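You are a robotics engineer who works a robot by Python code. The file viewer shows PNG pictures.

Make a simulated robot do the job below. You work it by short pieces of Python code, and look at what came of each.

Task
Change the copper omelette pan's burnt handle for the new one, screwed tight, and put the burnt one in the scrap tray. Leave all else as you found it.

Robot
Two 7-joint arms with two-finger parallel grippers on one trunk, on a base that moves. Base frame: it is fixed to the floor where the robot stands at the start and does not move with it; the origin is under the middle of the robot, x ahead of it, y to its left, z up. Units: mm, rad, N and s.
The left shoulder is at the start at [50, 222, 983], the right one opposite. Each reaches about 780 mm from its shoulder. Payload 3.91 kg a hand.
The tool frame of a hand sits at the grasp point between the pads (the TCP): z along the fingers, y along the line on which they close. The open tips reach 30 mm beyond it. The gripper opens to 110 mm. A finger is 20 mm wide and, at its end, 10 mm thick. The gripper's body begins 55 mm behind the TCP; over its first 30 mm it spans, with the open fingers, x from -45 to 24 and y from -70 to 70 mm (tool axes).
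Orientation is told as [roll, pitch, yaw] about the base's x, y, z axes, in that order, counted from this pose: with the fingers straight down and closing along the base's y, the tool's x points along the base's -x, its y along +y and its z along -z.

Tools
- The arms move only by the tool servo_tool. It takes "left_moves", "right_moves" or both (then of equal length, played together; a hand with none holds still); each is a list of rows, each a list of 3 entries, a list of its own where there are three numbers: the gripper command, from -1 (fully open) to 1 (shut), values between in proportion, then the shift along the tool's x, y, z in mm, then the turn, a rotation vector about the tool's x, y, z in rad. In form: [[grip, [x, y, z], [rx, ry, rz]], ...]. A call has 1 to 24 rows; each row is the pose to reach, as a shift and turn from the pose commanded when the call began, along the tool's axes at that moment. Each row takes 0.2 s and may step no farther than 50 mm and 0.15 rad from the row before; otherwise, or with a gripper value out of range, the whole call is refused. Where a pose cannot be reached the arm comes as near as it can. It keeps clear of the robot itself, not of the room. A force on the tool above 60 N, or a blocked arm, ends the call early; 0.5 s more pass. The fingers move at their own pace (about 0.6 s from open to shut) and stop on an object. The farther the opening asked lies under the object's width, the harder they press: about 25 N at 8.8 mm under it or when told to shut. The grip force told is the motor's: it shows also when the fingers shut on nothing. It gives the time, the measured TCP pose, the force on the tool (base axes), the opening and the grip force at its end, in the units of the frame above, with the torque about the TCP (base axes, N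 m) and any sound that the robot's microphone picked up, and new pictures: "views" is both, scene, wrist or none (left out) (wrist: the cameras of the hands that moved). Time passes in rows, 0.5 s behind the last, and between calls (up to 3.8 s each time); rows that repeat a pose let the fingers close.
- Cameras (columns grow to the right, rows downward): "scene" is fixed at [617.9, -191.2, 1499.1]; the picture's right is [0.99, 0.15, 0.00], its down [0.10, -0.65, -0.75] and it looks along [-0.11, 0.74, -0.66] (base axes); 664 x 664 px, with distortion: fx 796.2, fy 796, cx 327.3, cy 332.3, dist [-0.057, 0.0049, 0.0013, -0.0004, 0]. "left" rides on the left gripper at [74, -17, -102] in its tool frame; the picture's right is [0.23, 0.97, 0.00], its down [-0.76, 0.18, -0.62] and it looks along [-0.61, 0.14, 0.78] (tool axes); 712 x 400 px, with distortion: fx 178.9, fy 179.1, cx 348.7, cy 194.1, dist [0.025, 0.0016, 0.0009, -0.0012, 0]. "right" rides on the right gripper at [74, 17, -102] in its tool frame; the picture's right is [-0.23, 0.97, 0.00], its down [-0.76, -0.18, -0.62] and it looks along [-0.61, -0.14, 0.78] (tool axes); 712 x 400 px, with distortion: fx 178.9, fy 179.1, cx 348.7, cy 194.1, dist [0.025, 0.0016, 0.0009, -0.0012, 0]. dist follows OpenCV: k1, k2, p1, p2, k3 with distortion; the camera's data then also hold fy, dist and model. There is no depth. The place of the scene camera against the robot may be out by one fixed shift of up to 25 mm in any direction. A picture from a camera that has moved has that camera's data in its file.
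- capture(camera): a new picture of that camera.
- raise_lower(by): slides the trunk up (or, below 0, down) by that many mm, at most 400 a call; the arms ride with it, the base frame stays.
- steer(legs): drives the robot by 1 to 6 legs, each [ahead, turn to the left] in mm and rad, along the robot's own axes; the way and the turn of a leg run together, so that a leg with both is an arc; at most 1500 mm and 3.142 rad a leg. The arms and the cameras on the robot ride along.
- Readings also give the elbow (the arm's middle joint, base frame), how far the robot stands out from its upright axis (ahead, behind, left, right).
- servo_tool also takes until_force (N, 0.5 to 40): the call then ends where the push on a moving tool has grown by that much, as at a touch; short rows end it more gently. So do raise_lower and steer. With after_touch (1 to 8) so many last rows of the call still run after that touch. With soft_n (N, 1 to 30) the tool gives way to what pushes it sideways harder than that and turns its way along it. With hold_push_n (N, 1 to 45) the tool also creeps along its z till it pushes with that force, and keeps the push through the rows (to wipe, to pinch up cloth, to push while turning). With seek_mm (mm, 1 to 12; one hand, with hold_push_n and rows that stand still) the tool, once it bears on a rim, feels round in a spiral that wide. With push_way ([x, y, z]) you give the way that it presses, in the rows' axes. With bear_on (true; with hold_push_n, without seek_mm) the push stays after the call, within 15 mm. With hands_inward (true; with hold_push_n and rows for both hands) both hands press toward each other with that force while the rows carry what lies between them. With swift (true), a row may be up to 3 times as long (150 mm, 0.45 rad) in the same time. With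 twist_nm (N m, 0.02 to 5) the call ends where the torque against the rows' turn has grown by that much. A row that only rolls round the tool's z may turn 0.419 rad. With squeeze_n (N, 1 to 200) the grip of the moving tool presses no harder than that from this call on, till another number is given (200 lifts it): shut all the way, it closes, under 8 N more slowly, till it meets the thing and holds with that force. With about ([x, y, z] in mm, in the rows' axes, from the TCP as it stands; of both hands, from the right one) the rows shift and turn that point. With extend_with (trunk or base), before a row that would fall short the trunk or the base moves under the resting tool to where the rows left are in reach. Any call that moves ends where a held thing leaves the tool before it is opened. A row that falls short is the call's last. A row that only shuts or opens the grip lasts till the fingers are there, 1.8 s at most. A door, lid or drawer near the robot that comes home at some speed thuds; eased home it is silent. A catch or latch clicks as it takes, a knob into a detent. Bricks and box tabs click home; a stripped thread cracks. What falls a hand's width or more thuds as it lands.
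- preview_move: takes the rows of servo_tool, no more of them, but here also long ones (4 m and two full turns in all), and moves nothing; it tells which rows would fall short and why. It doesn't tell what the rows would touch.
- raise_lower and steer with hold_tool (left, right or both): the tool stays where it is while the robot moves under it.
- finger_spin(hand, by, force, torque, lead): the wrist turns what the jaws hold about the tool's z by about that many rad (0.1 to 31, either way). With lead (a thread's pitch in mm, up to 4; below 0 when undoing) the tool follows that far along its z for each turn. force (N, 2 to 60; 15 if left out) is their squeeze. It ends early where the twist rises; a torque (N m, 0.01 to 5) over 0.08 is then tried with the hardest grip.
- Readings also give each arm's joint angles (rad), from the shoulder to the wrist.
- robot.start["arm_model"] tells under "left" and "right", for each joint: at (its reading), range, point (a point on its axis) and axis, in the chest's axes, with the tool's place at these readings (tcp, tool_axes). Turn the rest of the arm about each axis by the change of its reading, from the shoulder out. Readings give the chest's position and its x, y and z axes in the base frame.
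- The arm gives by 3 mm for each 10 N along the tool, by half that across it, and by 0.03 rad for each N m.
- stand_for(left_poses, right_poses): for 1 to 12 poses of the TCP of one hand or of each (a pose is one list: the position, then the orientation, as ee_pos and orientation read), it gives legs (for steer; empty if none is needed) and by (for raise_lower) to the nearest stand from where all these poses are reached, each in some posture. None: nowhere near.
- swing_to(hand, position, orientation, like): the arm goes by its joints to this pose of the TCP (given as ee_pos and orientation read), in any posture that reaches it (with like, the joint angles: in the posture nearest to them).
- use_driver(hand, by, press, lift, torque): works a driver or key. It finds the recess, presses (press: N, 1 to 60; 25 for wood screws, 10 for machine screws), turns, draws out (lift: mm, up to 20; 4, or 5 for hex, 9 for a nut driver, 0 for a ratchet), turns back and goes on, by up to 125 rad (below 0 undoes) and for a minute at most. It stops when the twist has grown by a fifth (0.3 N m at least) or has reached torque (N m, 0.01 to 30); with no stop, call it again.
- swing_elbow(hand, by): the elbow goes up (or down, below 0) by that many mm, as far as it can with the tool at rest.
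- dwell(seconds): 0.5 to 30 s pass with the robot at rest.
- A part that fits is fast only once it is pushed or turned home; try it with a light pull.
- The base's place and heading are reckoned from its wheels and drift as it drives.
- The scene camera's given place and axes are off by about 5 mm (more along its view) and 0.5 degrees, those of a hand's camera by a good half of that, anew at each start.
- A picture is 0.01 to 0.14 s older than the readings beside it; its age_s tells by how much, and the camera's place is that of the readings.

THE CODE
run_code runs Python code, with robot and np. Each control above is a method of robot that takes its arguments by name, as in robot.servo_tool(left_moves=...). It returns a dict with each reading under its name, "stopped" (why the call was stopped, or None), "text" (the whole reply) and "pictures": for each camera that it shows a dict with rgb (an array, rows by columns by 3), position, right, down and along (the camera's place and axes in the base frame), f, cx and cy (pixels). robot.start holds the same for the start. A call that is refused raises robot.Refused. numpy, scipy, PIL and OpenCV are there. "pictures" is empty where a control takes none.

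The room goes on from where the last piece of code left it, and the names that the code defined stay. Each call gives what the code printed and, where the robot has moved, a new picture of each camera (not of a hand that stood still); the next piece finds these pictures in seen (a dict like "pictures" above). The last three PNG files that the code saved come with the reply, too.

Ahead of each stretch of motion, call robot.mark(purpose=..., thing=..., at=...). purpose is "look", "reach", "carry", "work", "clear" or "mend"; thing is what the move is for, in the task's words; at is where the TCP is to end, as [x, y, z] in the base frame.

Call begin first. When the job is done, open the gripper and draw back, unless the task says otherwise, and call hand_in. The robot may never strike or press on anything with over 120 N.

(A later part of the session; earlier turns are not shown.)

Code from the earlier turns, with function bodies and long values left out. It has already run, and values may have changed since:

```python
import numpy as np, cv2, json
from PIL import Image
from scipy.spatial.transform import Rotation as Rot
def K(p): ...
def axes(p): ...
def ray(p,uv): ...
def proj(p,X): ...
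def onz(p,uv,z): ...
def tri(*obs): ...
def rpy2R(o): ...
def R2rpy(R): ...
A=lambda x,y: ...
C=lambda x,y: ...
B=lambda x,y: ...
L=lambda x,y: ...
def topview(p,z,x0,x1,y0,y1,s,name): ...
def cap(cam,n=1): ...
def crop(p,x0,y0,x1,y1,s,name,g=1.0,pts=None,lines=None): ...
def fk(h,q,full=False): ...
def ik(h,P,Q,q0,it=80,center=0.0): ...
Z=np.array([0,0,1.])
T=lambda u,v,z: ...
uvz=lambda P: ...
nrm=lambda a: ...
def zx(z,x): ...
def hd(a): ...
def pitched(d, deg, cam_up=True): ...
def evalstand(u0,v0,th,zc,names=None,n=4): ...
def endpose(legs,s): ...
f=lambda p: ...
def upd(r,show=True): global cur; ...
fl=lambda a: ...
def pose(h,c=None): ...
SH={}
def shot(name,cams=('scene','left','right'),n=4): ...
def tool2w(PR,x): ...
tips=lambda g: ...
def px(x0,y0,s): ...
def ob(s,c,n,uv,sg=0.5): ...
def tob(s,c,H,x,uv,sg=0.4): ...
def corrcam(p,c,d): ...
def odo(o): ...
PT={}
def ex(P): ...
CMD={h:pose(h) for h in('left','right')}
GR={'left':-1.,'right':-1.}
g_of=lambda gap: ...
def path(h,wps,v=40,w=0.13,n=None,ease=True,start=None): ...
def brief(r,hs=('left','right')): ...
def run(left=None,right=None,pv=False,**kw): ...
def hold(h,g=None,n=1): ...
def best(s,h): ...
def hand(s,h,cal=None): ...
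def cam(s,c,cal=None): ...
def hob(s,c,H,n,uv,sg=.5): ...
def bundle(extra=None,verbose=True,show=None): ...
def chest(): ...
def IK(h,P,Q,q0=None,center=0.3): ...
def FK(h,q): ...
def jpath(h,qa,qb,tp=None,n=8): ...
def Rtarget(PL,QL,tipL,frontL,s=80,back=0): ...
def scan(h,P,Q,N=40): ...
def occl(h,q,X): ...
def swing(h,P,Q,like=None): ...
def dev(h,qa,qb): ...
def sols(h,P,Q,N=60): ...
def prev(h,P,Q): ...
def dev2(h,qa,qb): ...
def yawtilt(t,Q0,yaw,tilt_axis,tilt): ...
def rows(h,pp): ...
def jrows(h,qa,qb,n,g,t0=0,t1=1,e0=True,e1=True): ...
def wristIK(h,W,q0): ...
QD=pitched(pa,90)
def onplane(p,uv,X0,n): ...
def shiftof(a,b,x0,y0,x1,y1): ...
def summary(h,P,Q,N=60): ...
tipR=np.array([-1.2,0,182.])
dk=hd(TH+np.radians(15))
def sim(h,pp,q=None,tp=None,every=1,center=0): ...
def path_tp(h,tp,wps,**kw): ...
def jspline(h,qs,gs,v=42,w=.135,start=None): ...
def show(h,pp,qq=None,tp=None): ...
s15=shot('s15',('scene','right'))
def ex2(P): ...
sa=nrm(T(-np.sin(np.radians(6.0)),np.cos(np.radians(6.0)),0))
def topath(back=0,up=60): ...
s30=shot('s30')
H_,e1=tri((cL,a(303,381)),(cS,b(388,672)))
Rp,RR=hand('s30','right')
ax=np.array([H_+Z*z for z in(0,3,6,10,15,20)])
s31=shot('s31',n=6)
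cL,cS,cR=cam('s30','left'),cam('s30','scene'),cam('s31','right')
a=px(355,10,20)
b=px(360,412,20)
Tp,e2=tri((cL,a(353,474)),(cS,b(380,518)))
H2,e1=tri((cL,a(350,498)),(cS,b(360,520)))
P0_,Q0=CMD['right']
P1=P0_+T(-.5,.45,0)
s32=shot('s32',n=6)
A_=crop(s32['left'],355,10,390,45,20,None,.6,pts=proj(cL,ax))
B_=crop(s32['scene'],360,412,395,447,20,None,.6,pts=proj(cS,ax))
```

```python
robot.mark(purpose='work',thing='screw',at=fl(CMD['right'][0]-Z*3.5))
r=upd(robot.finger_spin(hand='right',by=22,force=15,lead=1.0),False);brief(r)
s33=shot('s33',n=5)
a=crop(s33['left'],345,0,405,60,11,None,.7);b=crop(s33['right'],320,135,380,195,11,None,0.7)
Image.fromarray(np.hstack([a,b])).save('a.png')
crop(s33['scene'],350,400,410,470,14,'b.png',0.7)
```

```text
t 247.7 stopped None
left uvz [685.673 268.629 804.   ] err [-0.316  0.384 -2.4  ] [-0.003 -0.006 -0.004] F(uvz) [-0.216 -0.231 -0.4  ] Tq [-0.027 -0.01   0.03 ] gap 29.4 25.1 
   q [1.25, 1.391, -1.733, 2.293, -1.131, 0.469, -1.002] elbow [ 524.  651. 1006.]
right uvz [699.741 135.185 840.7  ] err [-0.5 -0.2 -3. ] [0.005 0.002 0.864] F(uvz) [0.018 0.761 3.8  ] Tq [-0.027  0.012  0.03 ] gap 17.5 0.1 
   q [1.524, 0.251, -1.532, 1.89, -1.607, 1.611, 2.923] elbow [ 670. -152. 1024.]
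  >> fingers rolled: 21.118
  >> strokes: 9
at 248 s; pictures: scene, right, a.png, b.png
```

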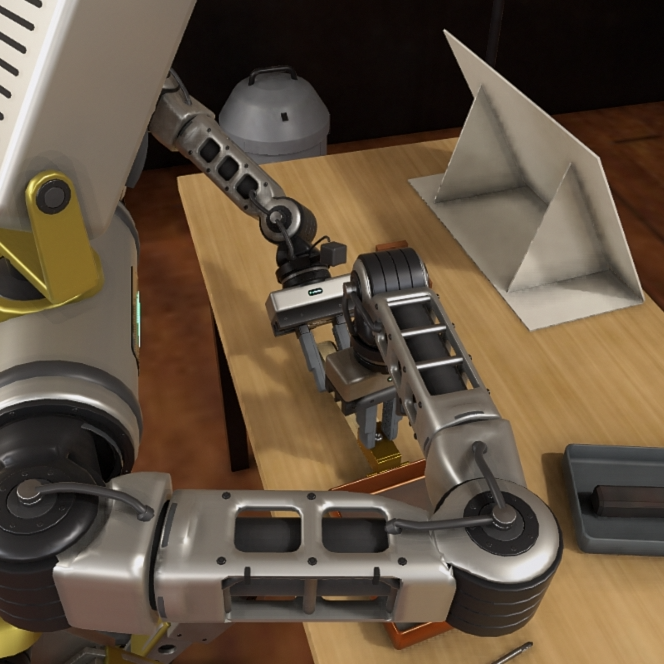

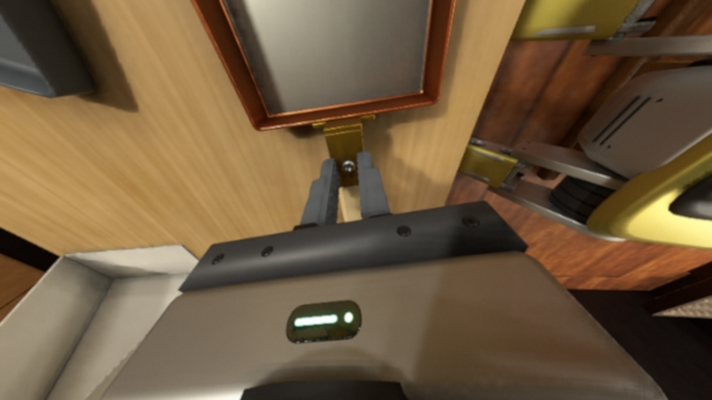

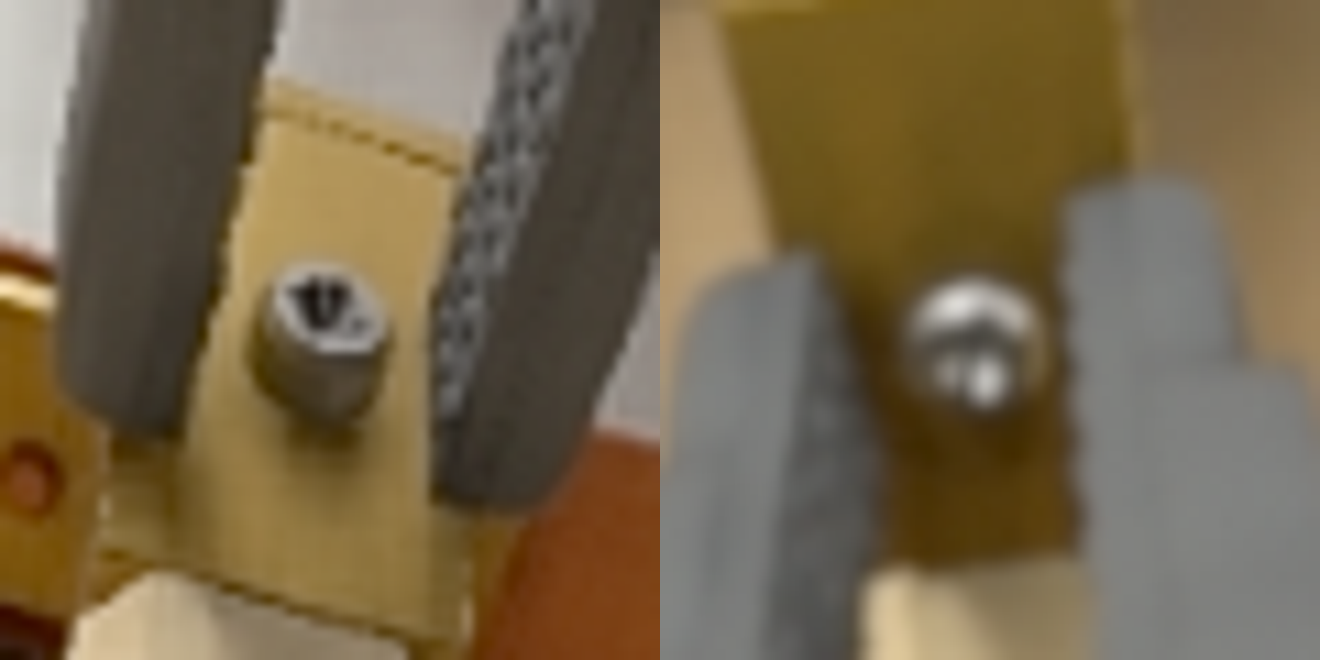

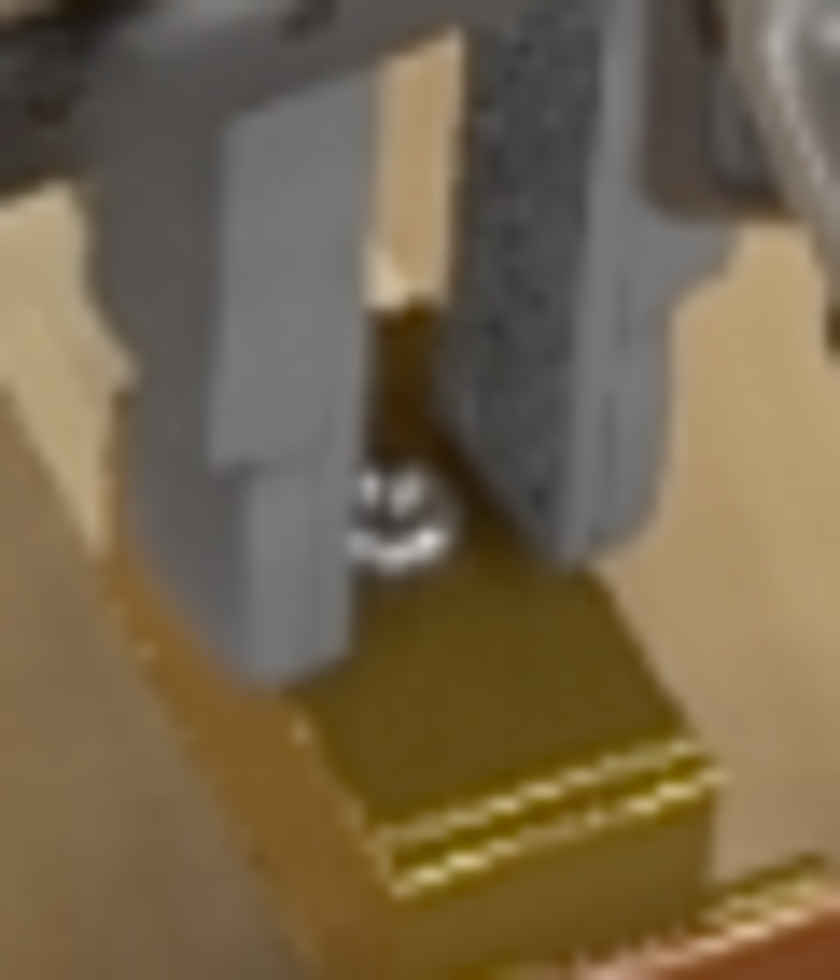

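```python
CMD['right']=hand('s33','right');GR['right']=g_of(18)
Kp,KR=hand('s15','right');print(uvz(Kp),uvz(KR[:,2]),uvz(KR[:,1]))
PK2=Kp-KR[:,0]*1.6;QK2=zx(KR[:,2]+KR[:,0]*.018,Z);print(uvz(PK2),uvz(QK2[:,2]),shiftof(s15['scene'],s33['scene'],500,636,540,662))
q0=IK('right',*CMD['right'],center=0)[0]
q1=IK('right',CMD['right'][0]+Z*35,CMD['right'][1],q0,center=0)[0]
Pm=T(735,10,955);Qm=pitched(nrm(T(.62,.78,0)),28)
qm=IK('right',Pm,Qm,[1.35,1.25,-1.35,2.36,-1.7,.55,.15],center=0)[0];print(q0,q1,qm)
pp,qq=jspline('right',[q0,q1,qm],[g_of(20),g_of(24),g_of(50)],w=.145)
show('right',pp,qq)
```

```text
[ 601.142 -161.023  776.161] [ 0.963  0.261 -0.065] [ 0.261 -0.965 -0.008]
[ 601.038 -161.038  774.565] [ 0.964  0.261 -0.047] (array([-0.08,  0.03]), 0.995)
[ 1.524  0.246 -1.532  1.885 -1.606  1.611  2.922] [ 1.582  0.242 -1.472  1.879 -1.53   1.664  2.923] [ 1.388  1.262 -1.324  2.396 -1.774  0.593  0.248]
0 [700. 135. 864.] z [-0. -0. -1.] x [ 0.19 -0.98  0.  ] 0.6 [ 1.56  0.24 -1.49  1.88 -1.56  1.65  2.92] 
1 [705. 135. 893.] z [ 0.02  0.06 -1.  ] x [ 0.26 -0.96 -0.05] 0.48 [ 1.58  0.27 -1.42  1.89 -1.53  1.66  2.84] 
2 [713. 125. 901.] z [ 0.04  0.11 -0.99] x [ 0.39 -0.92 -0.08] 0.42 [ 1.58  0.33 -1.39  1.92 -1.54  1.63  2.67] 
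3 [719. 114. 905.] z [ 0.06  0.15 -0.99] x [ 0.51 -0.86 -0.1 ] 0.38 [ 1.57  0.39 -1.37  1.95 -1.54  1.6   2.5 ] 
4 [724. 104. 907.] z [ 0.09  0.2  -0.98] x [ 0.62 -0.78 -0.1 ] 0.34 [ 1.56  0.46 -1.36  1.98 -1.55  1.56  2.34] 
5 [729.  95. 908.] z [ 0.11  0.24 -0.96] x [ 0.72 -0.69 -0.09] 0.32 [ 1.55  0.52 -1.35  2.   -1.57  1.51  2.18] 
6 [733.  86. 909.] z [ 0.14  0.29 -0.95] x [ 0.8  -0.59 -0.06] 0.29 [ 1.54  0.58 -1.34  2.03 -1.58  1.46  2.02] 
7 [737.  78. 910.] z [ 0.17  0.33 -0.93] x [ 0.87 -0.49 -0.01] 0.27 [ 1.53  0.64 -1.34  2.06 -1.59  1.4   1.86] 
8 [740.  70. 912.] z [ 0.21  0.37 -0.9 ] x [ 0.92 -0.39  0.05] 0.25 [ 1.52  0.7  -1.34  2.09 -1.6   1.34  1.7 ] 
9 [743.  62. 913.] z [ 0.24  0.42 -0.88] x [ 0.95 -0.29  0.12] 0.23 [ 1.51  0.75 -1.33  2.12 -1.62  1.27  1.55] 
10 [745.  55. 915.] z [ 0.27  0.45 -0.85] x [ 0.96 -0.19  0.21] 0.21 [ 1.5   0.81 -1.33  2.15 -1.63  1.21  1.4 ] 
11 [746.  49. 918.] z [ 0.31  0.49 -0.81] x [ 0.95 -0.1   0.3 ] 0.19 [ 1.49  0.87 -1.33  2.18 -1.65  1.14  1.26] 
12 [747.  43. 921.] z [ 0.35  0.53 -0.78] x [ 0.92 -0.01  0.4 ] 0.18 [ 1.47  0.92 -1.33  2.21 -1.66  1.07  1.11] 
13 [747.  37. 925.] z [ 0.38  0.56 -0.74] x [0.86 0.07 0.5 ] 0.16 [ 1.46  0.98 -1.33  2.24 -1.68  1.    0.97] 
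14 [747.  31. 929.] z [ 0.42  0.59 -0.69] x [0.79 0.14 0.6 ] 0.15 [ 1.45  1.03 -1.33  2.27 -1.7   0.93  0.83] 
15 [745.  26. 934.] z [ 0.45  0.62 -0.65] x [0.7  0.2  0.68] 0.13 [ 1.44  1.08 -1.32  2.3  -1.71  0.85  0.7 ] 
16 [743.  21. 939.] z [ 0.48  0.64 -0.6 ] x [0.6  0.26 0.76] 0.12 [ 1.42  1.14 -1.32  2.33 -1.73  0.78  0.56] 
17 [740.  16. 945.] z [ 0.51  0.66 -0.55] x [0.48 0.31 0.82] 0.11 [ 1.41  1.19 -1.32  2.36 -1.75  0.7   0.43] 
18 [737.  12. 952.] z [ 0.54  0.68 -0.49] x [0.35 0.35 0.87] 0.1 [ 1.39  1.24 -1.32  2.38 -1.77  0.63  0.3 ] 
19 [735.  10. 955.] z [ 0.55  0.69 -0.47] x [0.29 0.37 0.88] 0.09 [ 1.39  1.26 -1.32  2.4  -1.77  0.59  0.25]
at 248 s; pictures: none, as the robot has not moved
```

```python
robot.mark(purpose='reach',thing='screwdriver',at=fl(PK2))
pp=path('right',pp,v=42,w=.14);run(right=pp,pv=True)
run(right=pp,squeeze_n=200)
qm=IK('right',*CMD['right'],center=0)[0]
qe=IK('right',PK2+Z*62+dk*10,QK2,np.r_[0.9,1.7,-2.2,2.4,-1.75,-1.0,-.6],center=0)[0]
pp,qq=jspline('right',[qm,qe],[g_of(50),g_of(58)],v=30,w=.11)
pp=pp[:-1]+[(pp[-1][0]*.7+.3*(PK2+Z*50),QK2,g_of(58)),(PK2+Z*44+dk*2,QK2,g_of(58)),(PK2+Z*34,QK2,g_of(58))]
show('right',pp)
for sg in(1,-1): run(right=pp+[(pp[-1][0],QK2@Rot.from_rotvec([0,0,sg*1.2]).as_matrix(),1.)],pv=True)
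```

```text
21 every row is in reach
t 252.5 stopped None
right uvz [735.45    8.666 954.9  ] err [ 0.993 -1.034 -0.094] [-0.001  0.001  0.007] F(uvz) [-0.935 -0.122 -0.1  ] Tq [-0.022 -0.001  0.02 ] gap 49.7 0.1 
   q [1.272, 1.253, -1.182, 2.395, -1.745, 0.639, 0.213] elbow [ 465. -357. 1002.]
  >> right joints allow a turn about the tool's z of: [2.793, -3.142]
0 [731.   8. 941.] z [ 0.54  0.72 -0.44] x [0.28 0.34 0.9 ] 0.08  
1 [722.  -0. 916.] z [ 0.55  0.75 -0.38] x [0.26 0.27 0.93] 0.06  
2 [711. -13. 895.] z [ 0.58  0.76 -0.3 ] x [0.24 0.2  0.95] 0.04  
3 [699. -30. 878.] z [ 0.63  0.74 -0.23] x [0.21 0.12 0.97] 0.03  
4 [687. -50. 865.] z [ 0.7   0.7  -0.17] x [0.18 0.06 0.98] 0.01  
5 [674. -70. 856.] z [ 0.76  0.64 -0.13] x [0.15 0.02 0.99] -0.01  
6 [661. -90. 849.] z [ 0.82  0.56 -0.1 ] x [ 0.12 -0.01  0.99] -0.02  
7 [ 647. -111.  843.] z [ 0.87  0.48 -0.08] x [ 0.1  -0.02  1.  ] -0.03  
8 [ 633. -131.  840.] z [ 0.92  0.39 -0.06] x [ 0.07 -0.01  1.  ] -0.04  
9 [ 618. -150.  837.] z [ 0.95  0.3  -0.05] x [0.05 0.   1.  ] -0.05  
10 [ 608. -159.  833.] z [ 0.96  0.26 -0.05] x [0.05 0.01 1.  ] -0.05  
11 [ 603. -161.  819.] z [ 0.96  0.26 -0.05] x [0.05 0.01 1.  ] -0.05  
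12 [ 601. -161.  809.] z [ 0.96  0.26 -0.05] x [0.05 0.01 1.  ] -0.05  
14 every row is in reach
14 every row is in reach
at 253 s; pictures: scene, right
```

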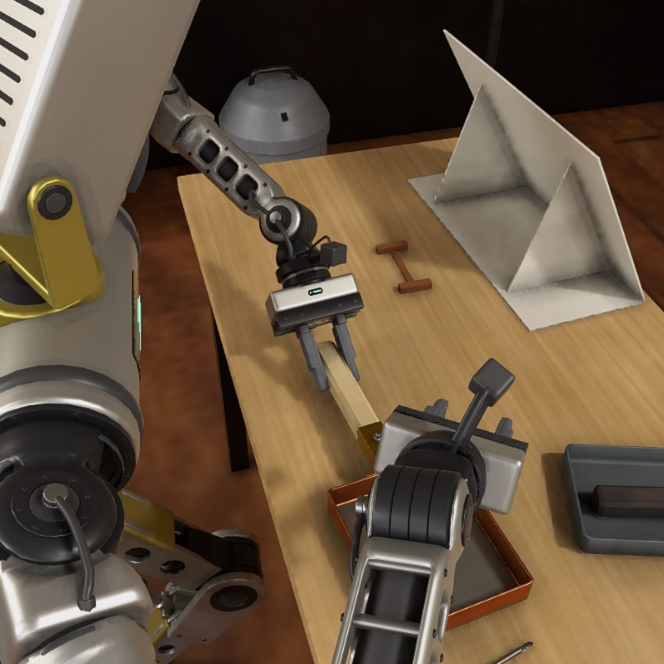

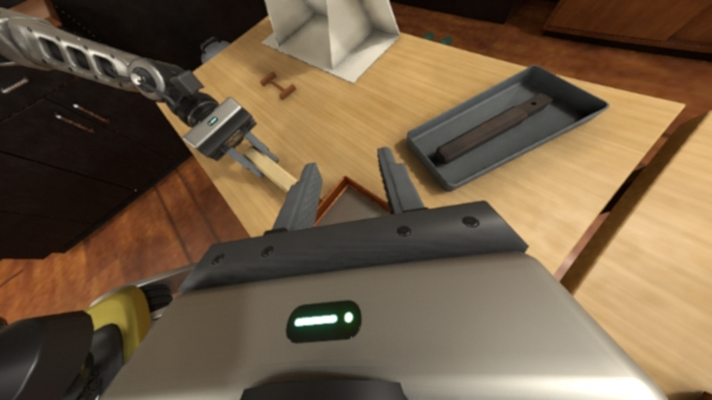

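```python
for i,dz in zip(range(4,11),[1,3,6,7,7,5,2]): pp[i]=(pp[i][0]+Z*dz,pp[i][1],pp[i][2])
pp+=[(PK2+Z*z,QK2,g_of(56)) for z in(22,11,4,0.5)]
run(right=pp)
s34=shot('s34',('scene','right'))
Image.fromarray(np.hstack([crop(SH[k]['right'],305,105,395,230,5,None,0.7) for k in('s12','s15','s34')])).save('a.png')
Rp,RR=hand('s34','right');print(uvz(Rp),uvz(RR[:,2]))
```

```text
t 256.8 stopped None
right uvz [ 602.356 -161.381  774.4  ] err [ 1.341  0.236 -0.665] [-0.001 -0.001  0.006] F(uvz) [-0.481 -0.33  -0.4  ] Tq [-0.004 -0.009  0.02 ] gap 55.7 0.0 
   q [0.337, 1.621, -1.717, 2.283, -1.73, -1.161, -0.606] elbow [ 358. -369. 1022.]
  >> right joints allow a turn about the tool's z of: [3.491, -2.269]
[ 601.907 -161.44   774.099] [ 0.962  0.267 -0.048]
at 257 s; pictures: scene, right, a.png
```

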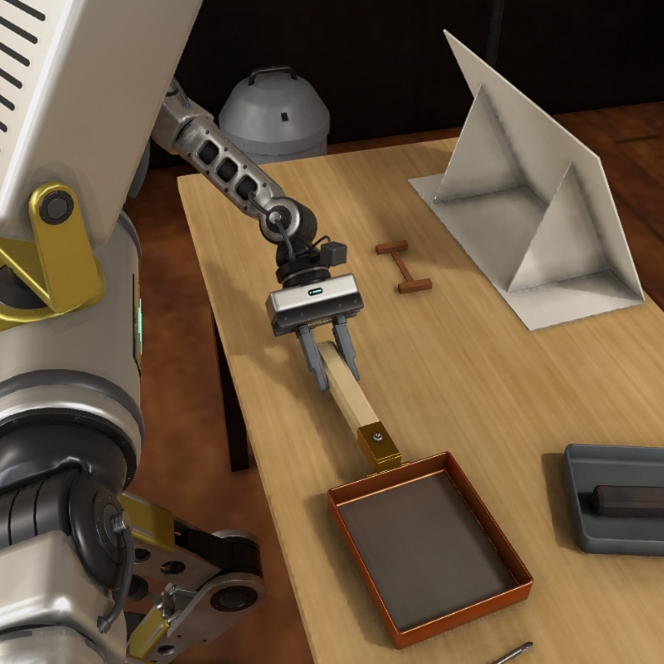

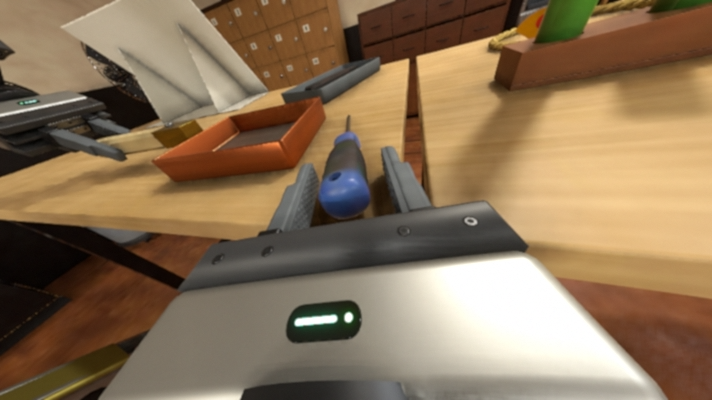

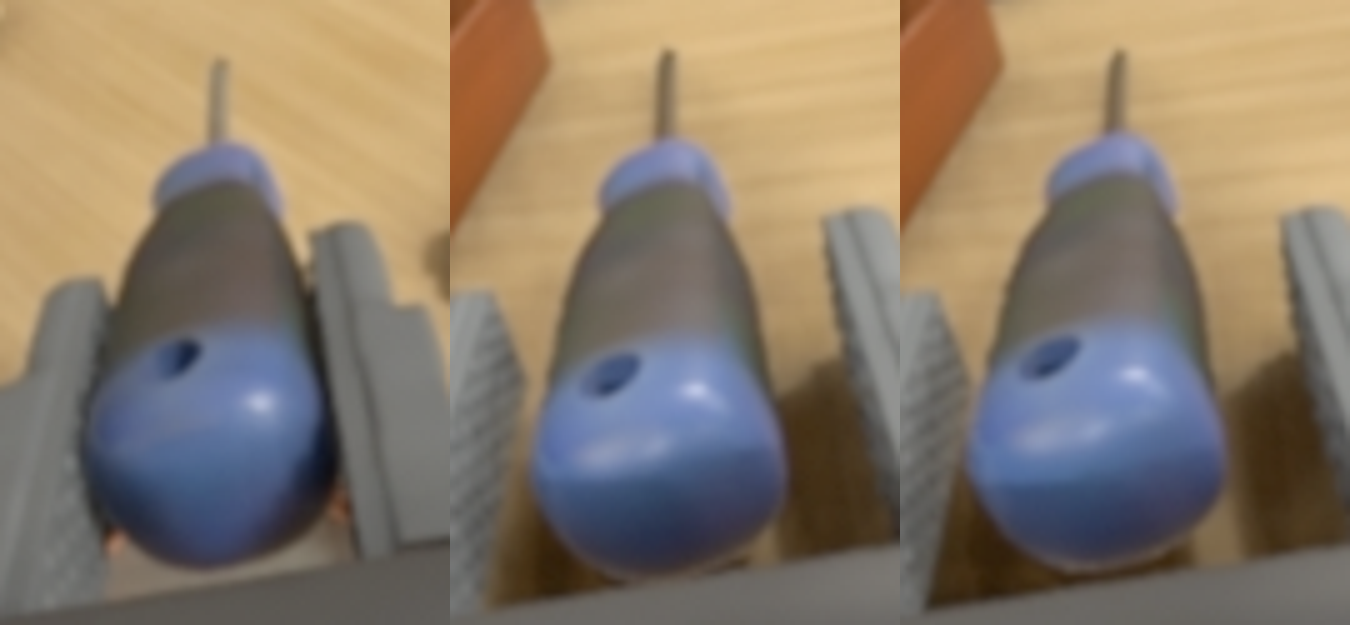

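```python
P0_,Q0=CMD['right'];P1=P0_-Q0[:,1]*1.1;Q1=Q0@Rot.from_rotvec([-.006,.007,0]).as_matrix()
print(uvz(Q0[:,2]),uvz(Q1[:,2]))
run(right=[(P1,Q1,g_of(39)),(P1,Q1,1.),(P1,Q1,1.)],squeeze_n=200)
s35=shot('s35',('right',))
Image.fromarray(np.hstack([crop(SH[k]['right'],305,105,395,230,5,None,0.7) for k in('s12','s35')])).save('a.png')
q0=IK('right',P1,Q1,center=0)[0];q1=IK('right',P1+Z*58+dk*8,Q1,q0,center=0)[0]
Pm=T(735,-10,965);Qm=pitched(nrm(T(.62,.78,0)),24)
qm=IK('right',Pm,Qm,[1.35,1.25,-1.35,2.36,-1.65,.5,.1],center=0)[0]
SC=T(700.2,134.6,814.4);PD=SC+Z*(182+16)
qd=IK('right',PD,QD,[1.9,.24,-1.45,1.76,-1.2,1.68,-.2],center=0)[0];print(q0,q1,qm,qd,sep='\n')
pp,qq=jspline('right',[q0,q1,qm,qd],[1,1,1,1],v=44,w=.14)
show('right',pp,qq,tipR)
```

```text
[ 0.964  0.261 -0.047] [ 0.966  0.255 -0.04 ]
t 257.7 stopped None
right uvz [ 602.299 -161.025  775.   ] err [ 1.844 -0.309 -0.065] [0.001 0.002 0.005] F(uvz) [ 0.587 -0.159  0.1  ] Tq [-0.037  0.039  0.01 ] gap 33.1 25.1 
   q [0.335, 1.611, -1.719, 2.281, -1.723, -1.175, -0.613] elbow [ 358. -369. 1018.]
  >> right joints allow a turn about the tool's z of: [3.491, -2.269]
[ 0.332  1.614 -1.722  2.284 -1.727 -1.182 -0.616]
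[ 0.379  1.802 -1.668  2.467 -1.682 -1.091 -0.599]
[ 1.393  1.365 -1.303  2.389 -1.584  0.51   0.062]
[ 1.97   0.23  -1.407  1.709 -1.144  1.755 -0.212]
0 [ 603. -162.  799.] z [ 0.97  0.25 -0.04] x [0.04 0.01 1.  ] 1.0 [ 0.34  1.69 -1.7   2.36 -1.71 -1.16 -0.61] [ 779. -117.  790.]
1 [ 616. -154.  835.] z [ 0.96  0.28 -0.04] x [0.04 0.01 1.  ] 1.0 [ 0.4   1.8  -1.65  2.47 -1.67 -1.05 -0.59] [ 790. -104.  827.]
2 [ 649. -131.  851.] z [ 0.92  0.39 -0.03] x [ 0.05 -0.02  1.  ] 1.0 [ 0.54  1.77 -1.57  2.46 -1.65 -0.83 -0.49] [817. -60. 843.]
3 [ 678. -105.  871.] z [ 0.86  0.51 -0.04] x [ 0.07 -0.04  1.  ] 1.0 [ 0.69  1.72 -1.5   2.45 -1.64 -0.6  -0.37] [835. -13. 862.]
4 [703. -79. 895.] z [ 0.79  0.61 -0.07] x [ 0.11 -0.03  0.99] 1.0 [ 0.85  1.66 -1.44  2.45 -1.63 -0.36 -0.24] [846.  32. 881.]
5 [720. -55. 921.] z [ 0.72  0.68 -0.13] x [0.16 0.02 0.99] 1.0 [ 1.02  1.59 -1.38  2.43 -1.62 -0.11 -0.12] [850.  69. 895.]
6 [730. -35. 944.] z [ 0.65  0.72 -0.22] x [0.21 0.11 0.97] 1.0 [ 1.18  1.51 -1.34  2.42 -1.61  0.14 -0.02] [849.  96. 902.]
7 [735. -18. 961.] z [ 0.6   0.73 -0.34] x [0.24 0.24 0.94] 1.0 [ 1.32  1.42 -1.31  2.4  -1.6   0.38  0.05] [844. 114. 898.]
8 [735.  -6. 966.] z [ 0.55  0.71 -0.44] x [0.26 0.36 0.9 ] 1.0 [ 1.43  1.33 -1.3   2.38 -1.58  0.57  0.06] [835. 122. 884.]
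9 [737.   6. 971.] z [ 0.5   0.67 -0.55] x [0.26 0.49 0.83] 1.0 [ 1.52  1.23 -1.3   2.34 -1.54  0.75  0.06] [827. 127. 870.]
10 [740.  18. 977.] z [ 0.44  0.62 -0.65] x [0.26 0.6  0.76] 1.0 [ 1.61  1.11 -1.31  2.28 -1.5   0.93  0.05] [820. 131. 859.]
11 [743.  33. 985.] z [ 0.38  0.56 -0.73] x [0.25 0.7  0.67] 1.0 [ 1.68  0.98 -1.31  2.2  -1.45  1.08  0.03] [811. 135. 851.]
12 [742.  49. 993.] z [ 0.31  0.5  -0.81] x [0.23 0.79 0.57] 1.0 [ 1.75  0.85 -1.32  2.12 -1.4   1.22  0.  ] [799. 139. 844.]
13 [739.  66. 999.] z [ 0.25  0.42 -0.87] x [0.19 0.86 0.47] 1.0 [ 1.8   0.73 -1.33  2.04 -1.35  1.34 -0.03] [783. 141. 840.]
14 [ 733.   83. 1004.] z [ 0.18  0.34 -0.92] x [0.14 0.92 0.36] 1.0 [ 1.85  0.61 -1.34  1.96 -1.3   1.45 -0.06] [766. 143. 836.]
15 [ 725.   99. 1008.] z [ 0.12  0.25 -0.96] x [0.08 0.96 0.26] 1.0 [ 1.89  0.49 -1.36  1.88 -1.25  1.55 -0.1 ] [747. 142. 833.]
16 [ 716.  114. 1011.] z [ 0.07  0.15 -0.99] x [0.01 0.99 0.15] 1.0 [ 1.93  0.38 -1.38  1.81 -1.21  1.64 -0.14] [728. 140. 831.]
17 [ 705.  128. 1012.] z [ 0.02  0.05 -1.  ] x [-0.06  1.    0.05] 1.0 [ 1.96  0.28 -1.4   1.74 -1.16  1.72 -0.19] [709. 136. 830.]
18 [ 700.  135. 1012.] z [ 0. -0. -1.] x [-0.1   0.99 -0.  ] 1.0 [ 1.97  0.23 -1.41  1.71 -1.14  1.75 -0.21] [700. 133. 830.]
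at 258 s; pictures: scene, right, a.png
```

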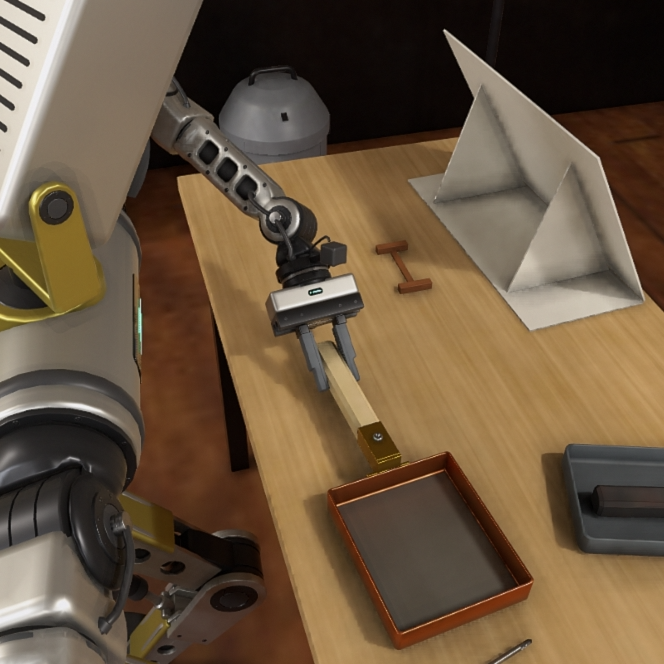

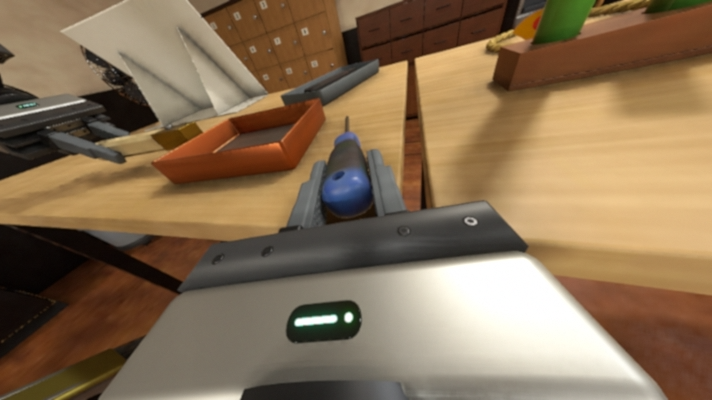

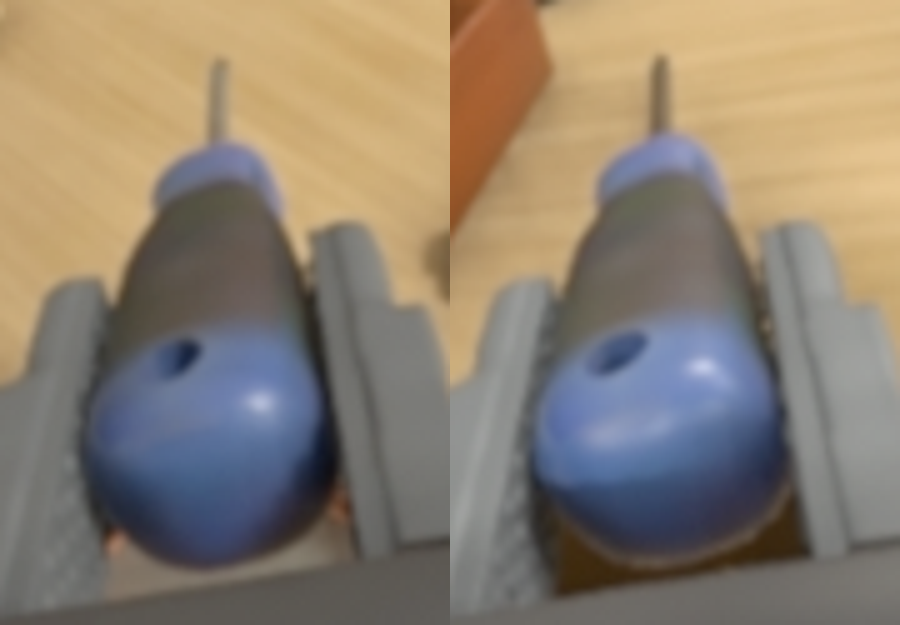

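```python
pp=path('right',pp,v=41,w=.138);print(len(pp))
for sg in(1,-1): run(right=pp+[(PD,QD@Rot.from_rotvec([0,0,sg*1.8]).as_matrix(),1.)],pv=True)
robot.mark(purpose='carry',thing='screwdriver',at=fl(PD))
run(right=pp)
s36=shot('s36',n=5)
a=crop(s36['left'],345,0,405,60,11,None,.7);b=crop(s36['right'],320,90,380,150,11,None,0.7)
Image.fromarray(np.hstack([a,b])).save('a.png')
crop(s36['scene'],350,370,410,470,10,'b.png',0.7)
```

```text
20
21 every row is in reach
21 every row is in reach
t 262.9 stopped None
right uvz [ 700.549  133.826 1012.1  ] err [ 0.655 -0.541 -0.296] [0.    0.    0.004] F(uvz) [-0.034 -0.314 -1.   ] Tq [-0.009  0.004  0.   ] gap 33.1 24.5 
   q [1.986, 0.232, -1.435, 1.709, -1.131, 1.731, -0.225] elbow [ 648. -145. 1147.]
  >> right joints allow a turn about the tool's z of: [4.189, -2.793]
at 263 s; pictures: scene, right, a.png, b.png
```

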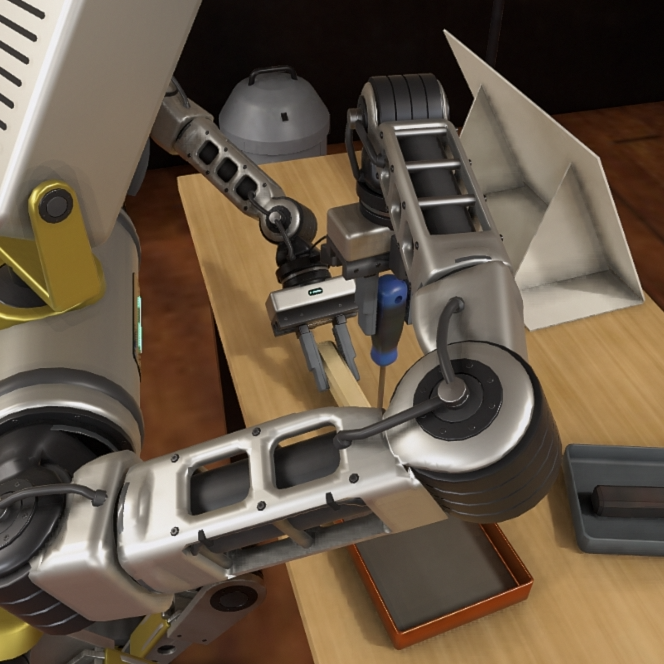

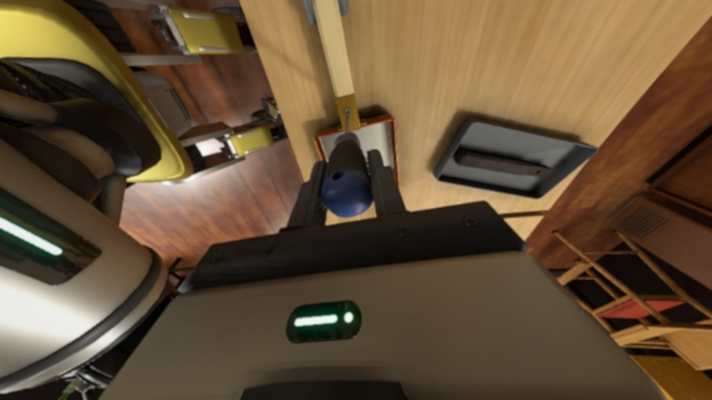

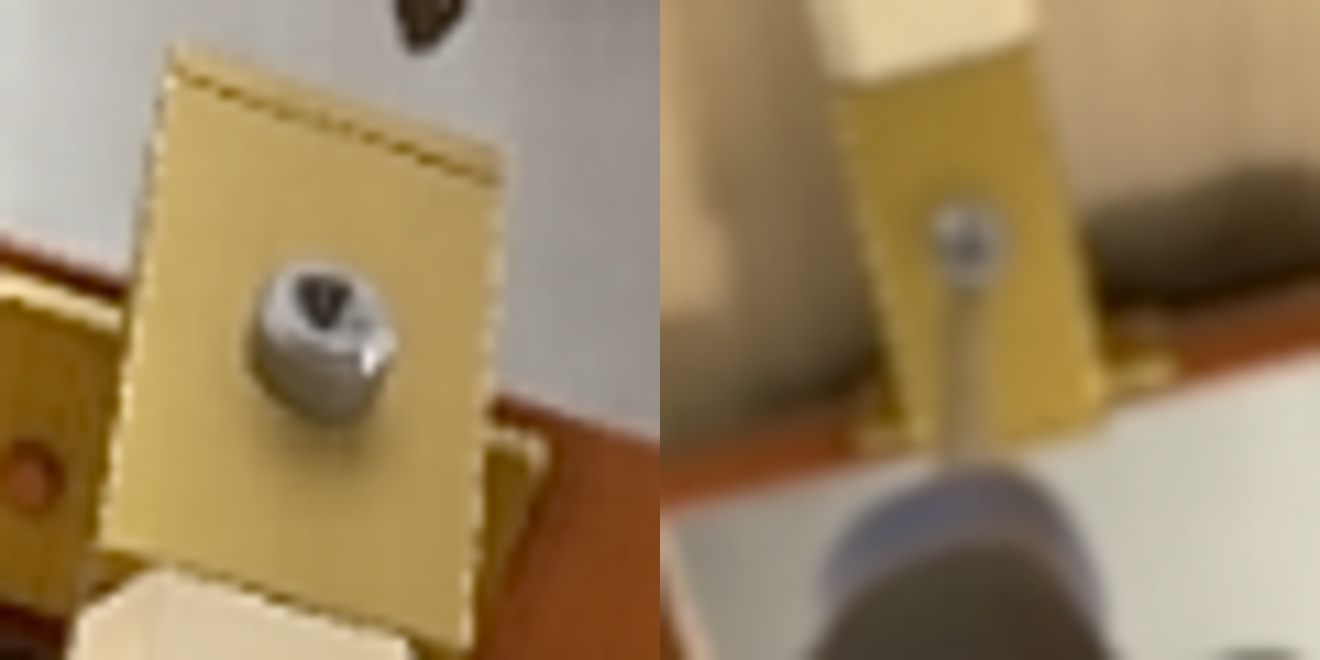

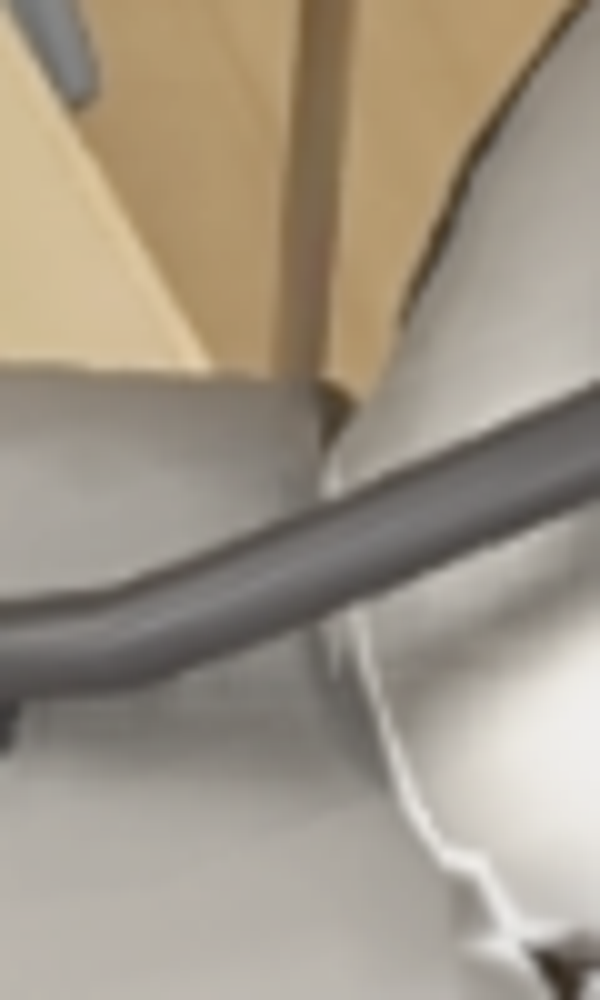

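```python
a=px(345,0,11);b=px(320,90,11);cL,cR=cam('s36','left'),cam('s36','right');Rp,RR=hand('s36','right')
Hs,e1=tri((cL,a(325,305)),(cR,b(307,241)));Tp,e2=tri((cL,a(415,56)),(cR,(346.9,115.6)))
print(uvz(Hs),e1,uvz(Tp),e2,uvz(Tp-Hs),'tip in tool',RR.T@(Tp-Rp))
H2,e=tri((cam('s34','scene'),(378.0,436.3)),(cL,a(325,305)));print(uvz(H2),e)
for z in(180,181,182):
    X=onz(cL,a(415,56),Rp[2]-z);print(z,uvz(X),RR.T@(X-Rp))
```

```text
[699.38  133.531 814.012] [0.592 0.592] [698.105 131.047 827.328] [0.332 0.332] [-1.274 -2.484 13.316] tip in tool [ -1.923  -2.096 184.376]
[699.882 133.701 814.046] [0.092 0.092]
180 [698.489 140.037 831.702] [  6.977  -0.772 180.001]
181 [698.477 137.991 830.702] [  4.943  -0.998 181.001]
182 [698.465 135.945 829.702] [  2.91   -1.225 182.001]
at 263 s; pictures: none, as the robot has not moved
```

```python
cL1=cam('s11','left');R1p,R1R=hand('s11','right');a1=px(340,0,14)
H1=onplane(cL1,a1(497,362),PT['screw2'],sa);T1=onplane(cL1,a1(503,309),PT['screw2'],sa)
print(uvz(H1),uvz(T1),'tip in tool (s11)',R1R.T@(T1-R1p),proj(cam('s11','right'),T1))
cL0=cam('s10','left');R0p,R0R=hand('s10','right')
for ln in(181,182,183,184):
    X=onz(cL0,a1(524,268),R0p[2]-ln);print(ln,R0R.T@(X-R0p))
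Image.fromarray(np.hstack([crop(SH[k]['right'],335,105,361,140,14,None,0.8) for k in('s7','s12','s35','s36')])).save('a.png')
print([proj(cR,Rp+RR@np.array([x,-1.8,183])) for x in(-2,0,2)])
```

```text
[700.264 135.273 815.616] [700.72  135.321 818.041] tip in tool (s11) [ -2.5     0.82  183.187] [349.083 115.717]
181 [  2.641   0.835 180.995]
182 [  0.794   0.653 181.999]
183 [ -1.054   0.471 183.003]
184 [ -2.902   0.289 184.007]
[array([347.314, 115.83 ]), array([347.001, 114.449]), array([346.685, 113.054])]
at 263 s; pictures: a.png
```

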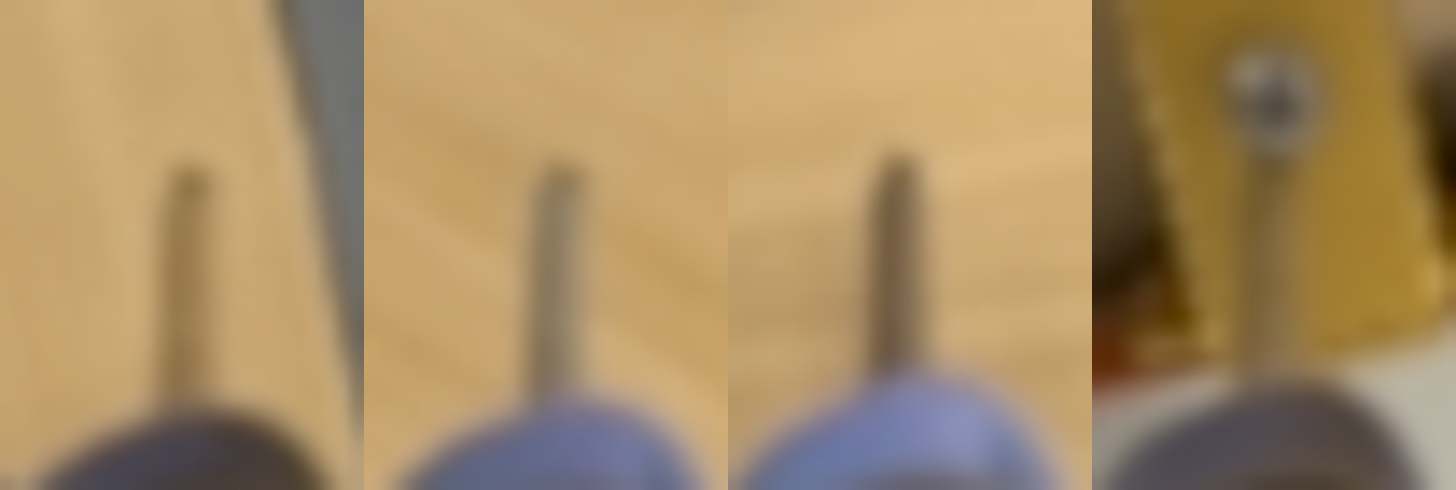

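```python
P0_,Q0=CMD['right']
run(right=path('right',[(P0_+T(1.3,1.9,-7),)],n=3))
s37=shot('s37',('left','right'),n=5)
cL,cR=cam('s37','left'),cam('s37','right');Rp,RR=hand('s37','right')
Hs=onz(cL,a(325,305),814);ax=np.array([Hs+Z*z for z in(0,3,6,9)])
A_=crop(s37['left'],355,0,395,45,16,None,.7,pts=proj(cL,ax));B_=crop(s37['right'],328,95,368,140,16,None,0.7,pts=proj(cR,ax))
Image.fromarray(np.hstack([A_,B_])).save('a.png')
print(uvz(Rp+RR@np.array([-1.6,-2,184])-Hs))
```

```text
t 263.9 stopped None
right uvz [ 701.505  135.917 1003.8  ] err [ 0.263 -0.51  -1.596] [0.002 0.001 0.004] F(uvz) [-0.159 -0.587 -1.   ] Tq [ 0.031  0.019 -0.01 ] gap 33.1 25.4 
   q [1.974, 0.229, -1.443, 1.716, -1.145, 1.717, -0.222] elbow [ 651. -143. 1146.]
  >> right joints allow a turn about the tool's z of: [4.189, -2.793]
[-0.843  0.462  6.018]
at 264 s; pictures: scene, right, a.png
```

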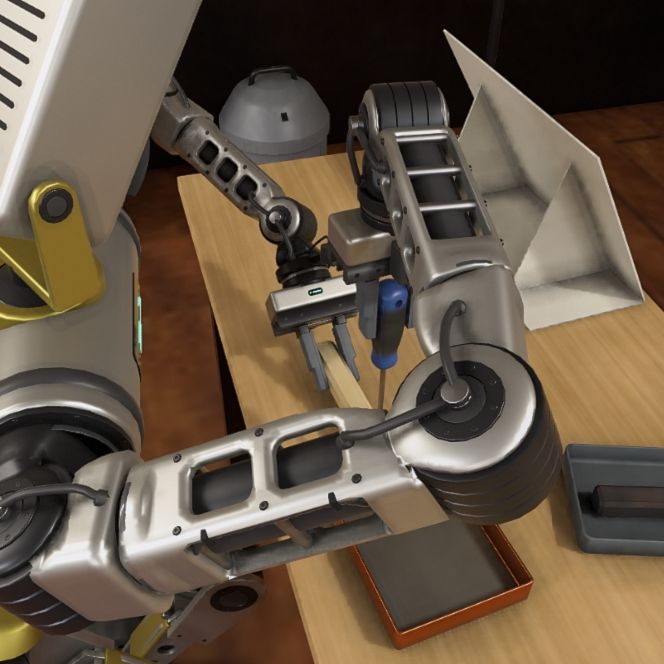

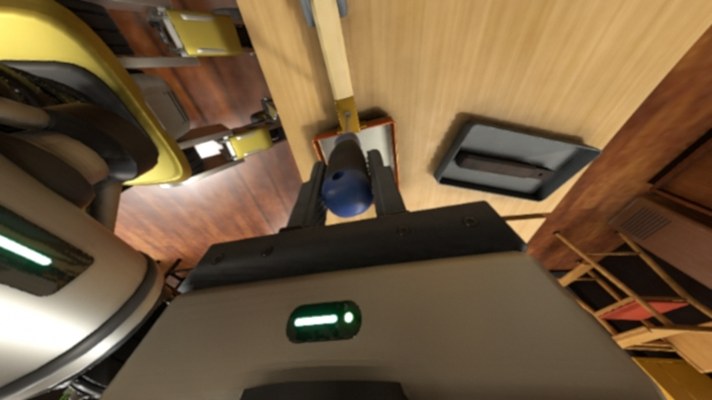

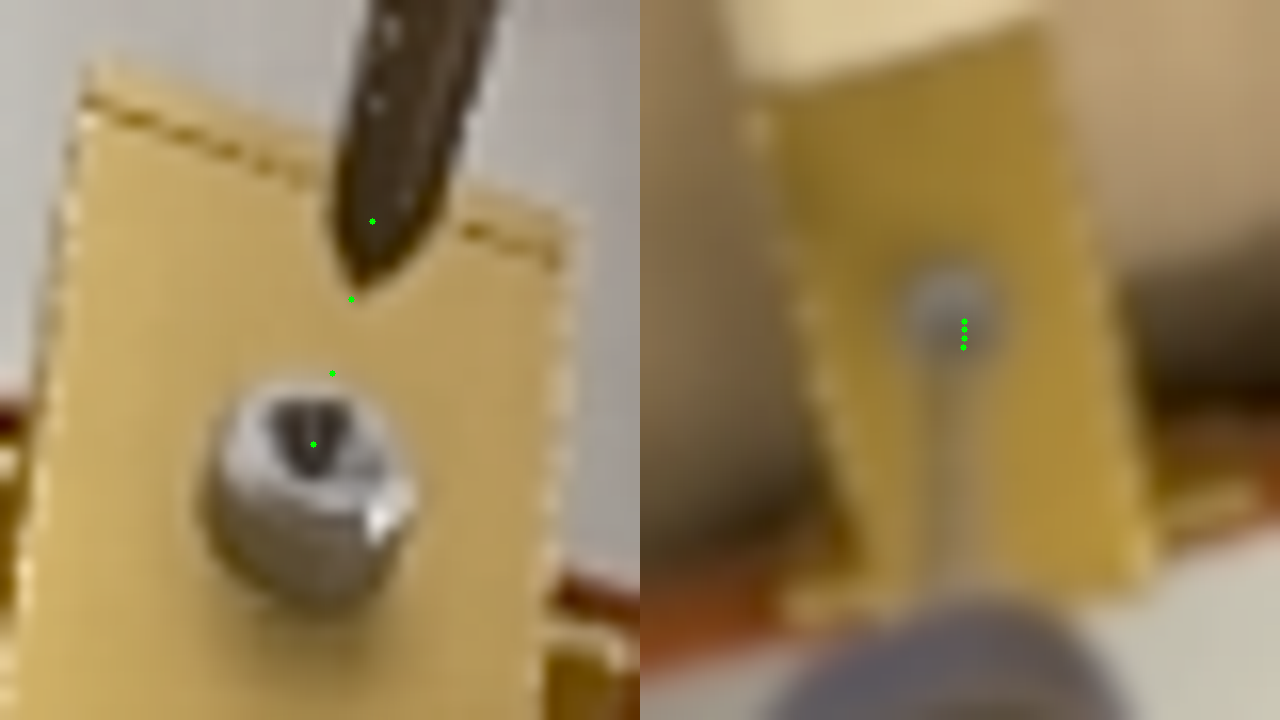

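```python
robot.mark(purpose='work',thing='screw',at=fl(CMD['right'][0]-Z*10))
r=upd(robot.use_driver(hand='right',by=20,press=14,lift=4,torque=0.6),False);brief(r)
print({k:v for k,v in r.items() if not k.startswith(('left','right','text','pictures','chest'))})
s38=shot('s38',n=5)
Image.fromarray(np.hstack([crop(SH[k]['left'],355,0,395,55,12,None,.7) for k in('s10','s37','s38')])).save('a.png')
```

```text
t 297.1 stopped the twist has grown
left uvz [685.972 269.042 804.1  ] err [-0.216  0.884 -2.3  ] [-0.003 -0.003 -0.006] F(uvz) [ 1.39  -0.086 -0.3  ] Tq [-0.014  0.017  0.08 ] gap 29.4 24.9 
   q [1.236, 1.401, -1.686, 2.307, -1.14, 0.494, -0.969] elbow [517. 653. 999.]
right uvz [698.631 134.923 993.1  ] err [ -1.937  -2.61  -12.296] [ 0.004 -0.003  0.339] F(uvz) [ 0.125  0.273 -1.2  ] Tq [-0.022 -0.023  0.01 ] gap 33.6 25.0 
   q [1.96, 0.243, -1.456, 1.754, -1.162, 1.693, -0.541] elbow [ 653. -148. 1139.]
  >> turned: 3.7
  >> stopped: the twist has grown
{'stopped': 'the twist has grown', 't': 297.1, 'trunk travel left (down, up)': [-268.0, 215.0], 'robot x, y, heading': [259.2, 285.8, 0.335], 'stands out': [403.0, 293.0, 575.0, 326.0], 'turned': 3.7}
at 297 s; pictures: scene, right, a.png
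```

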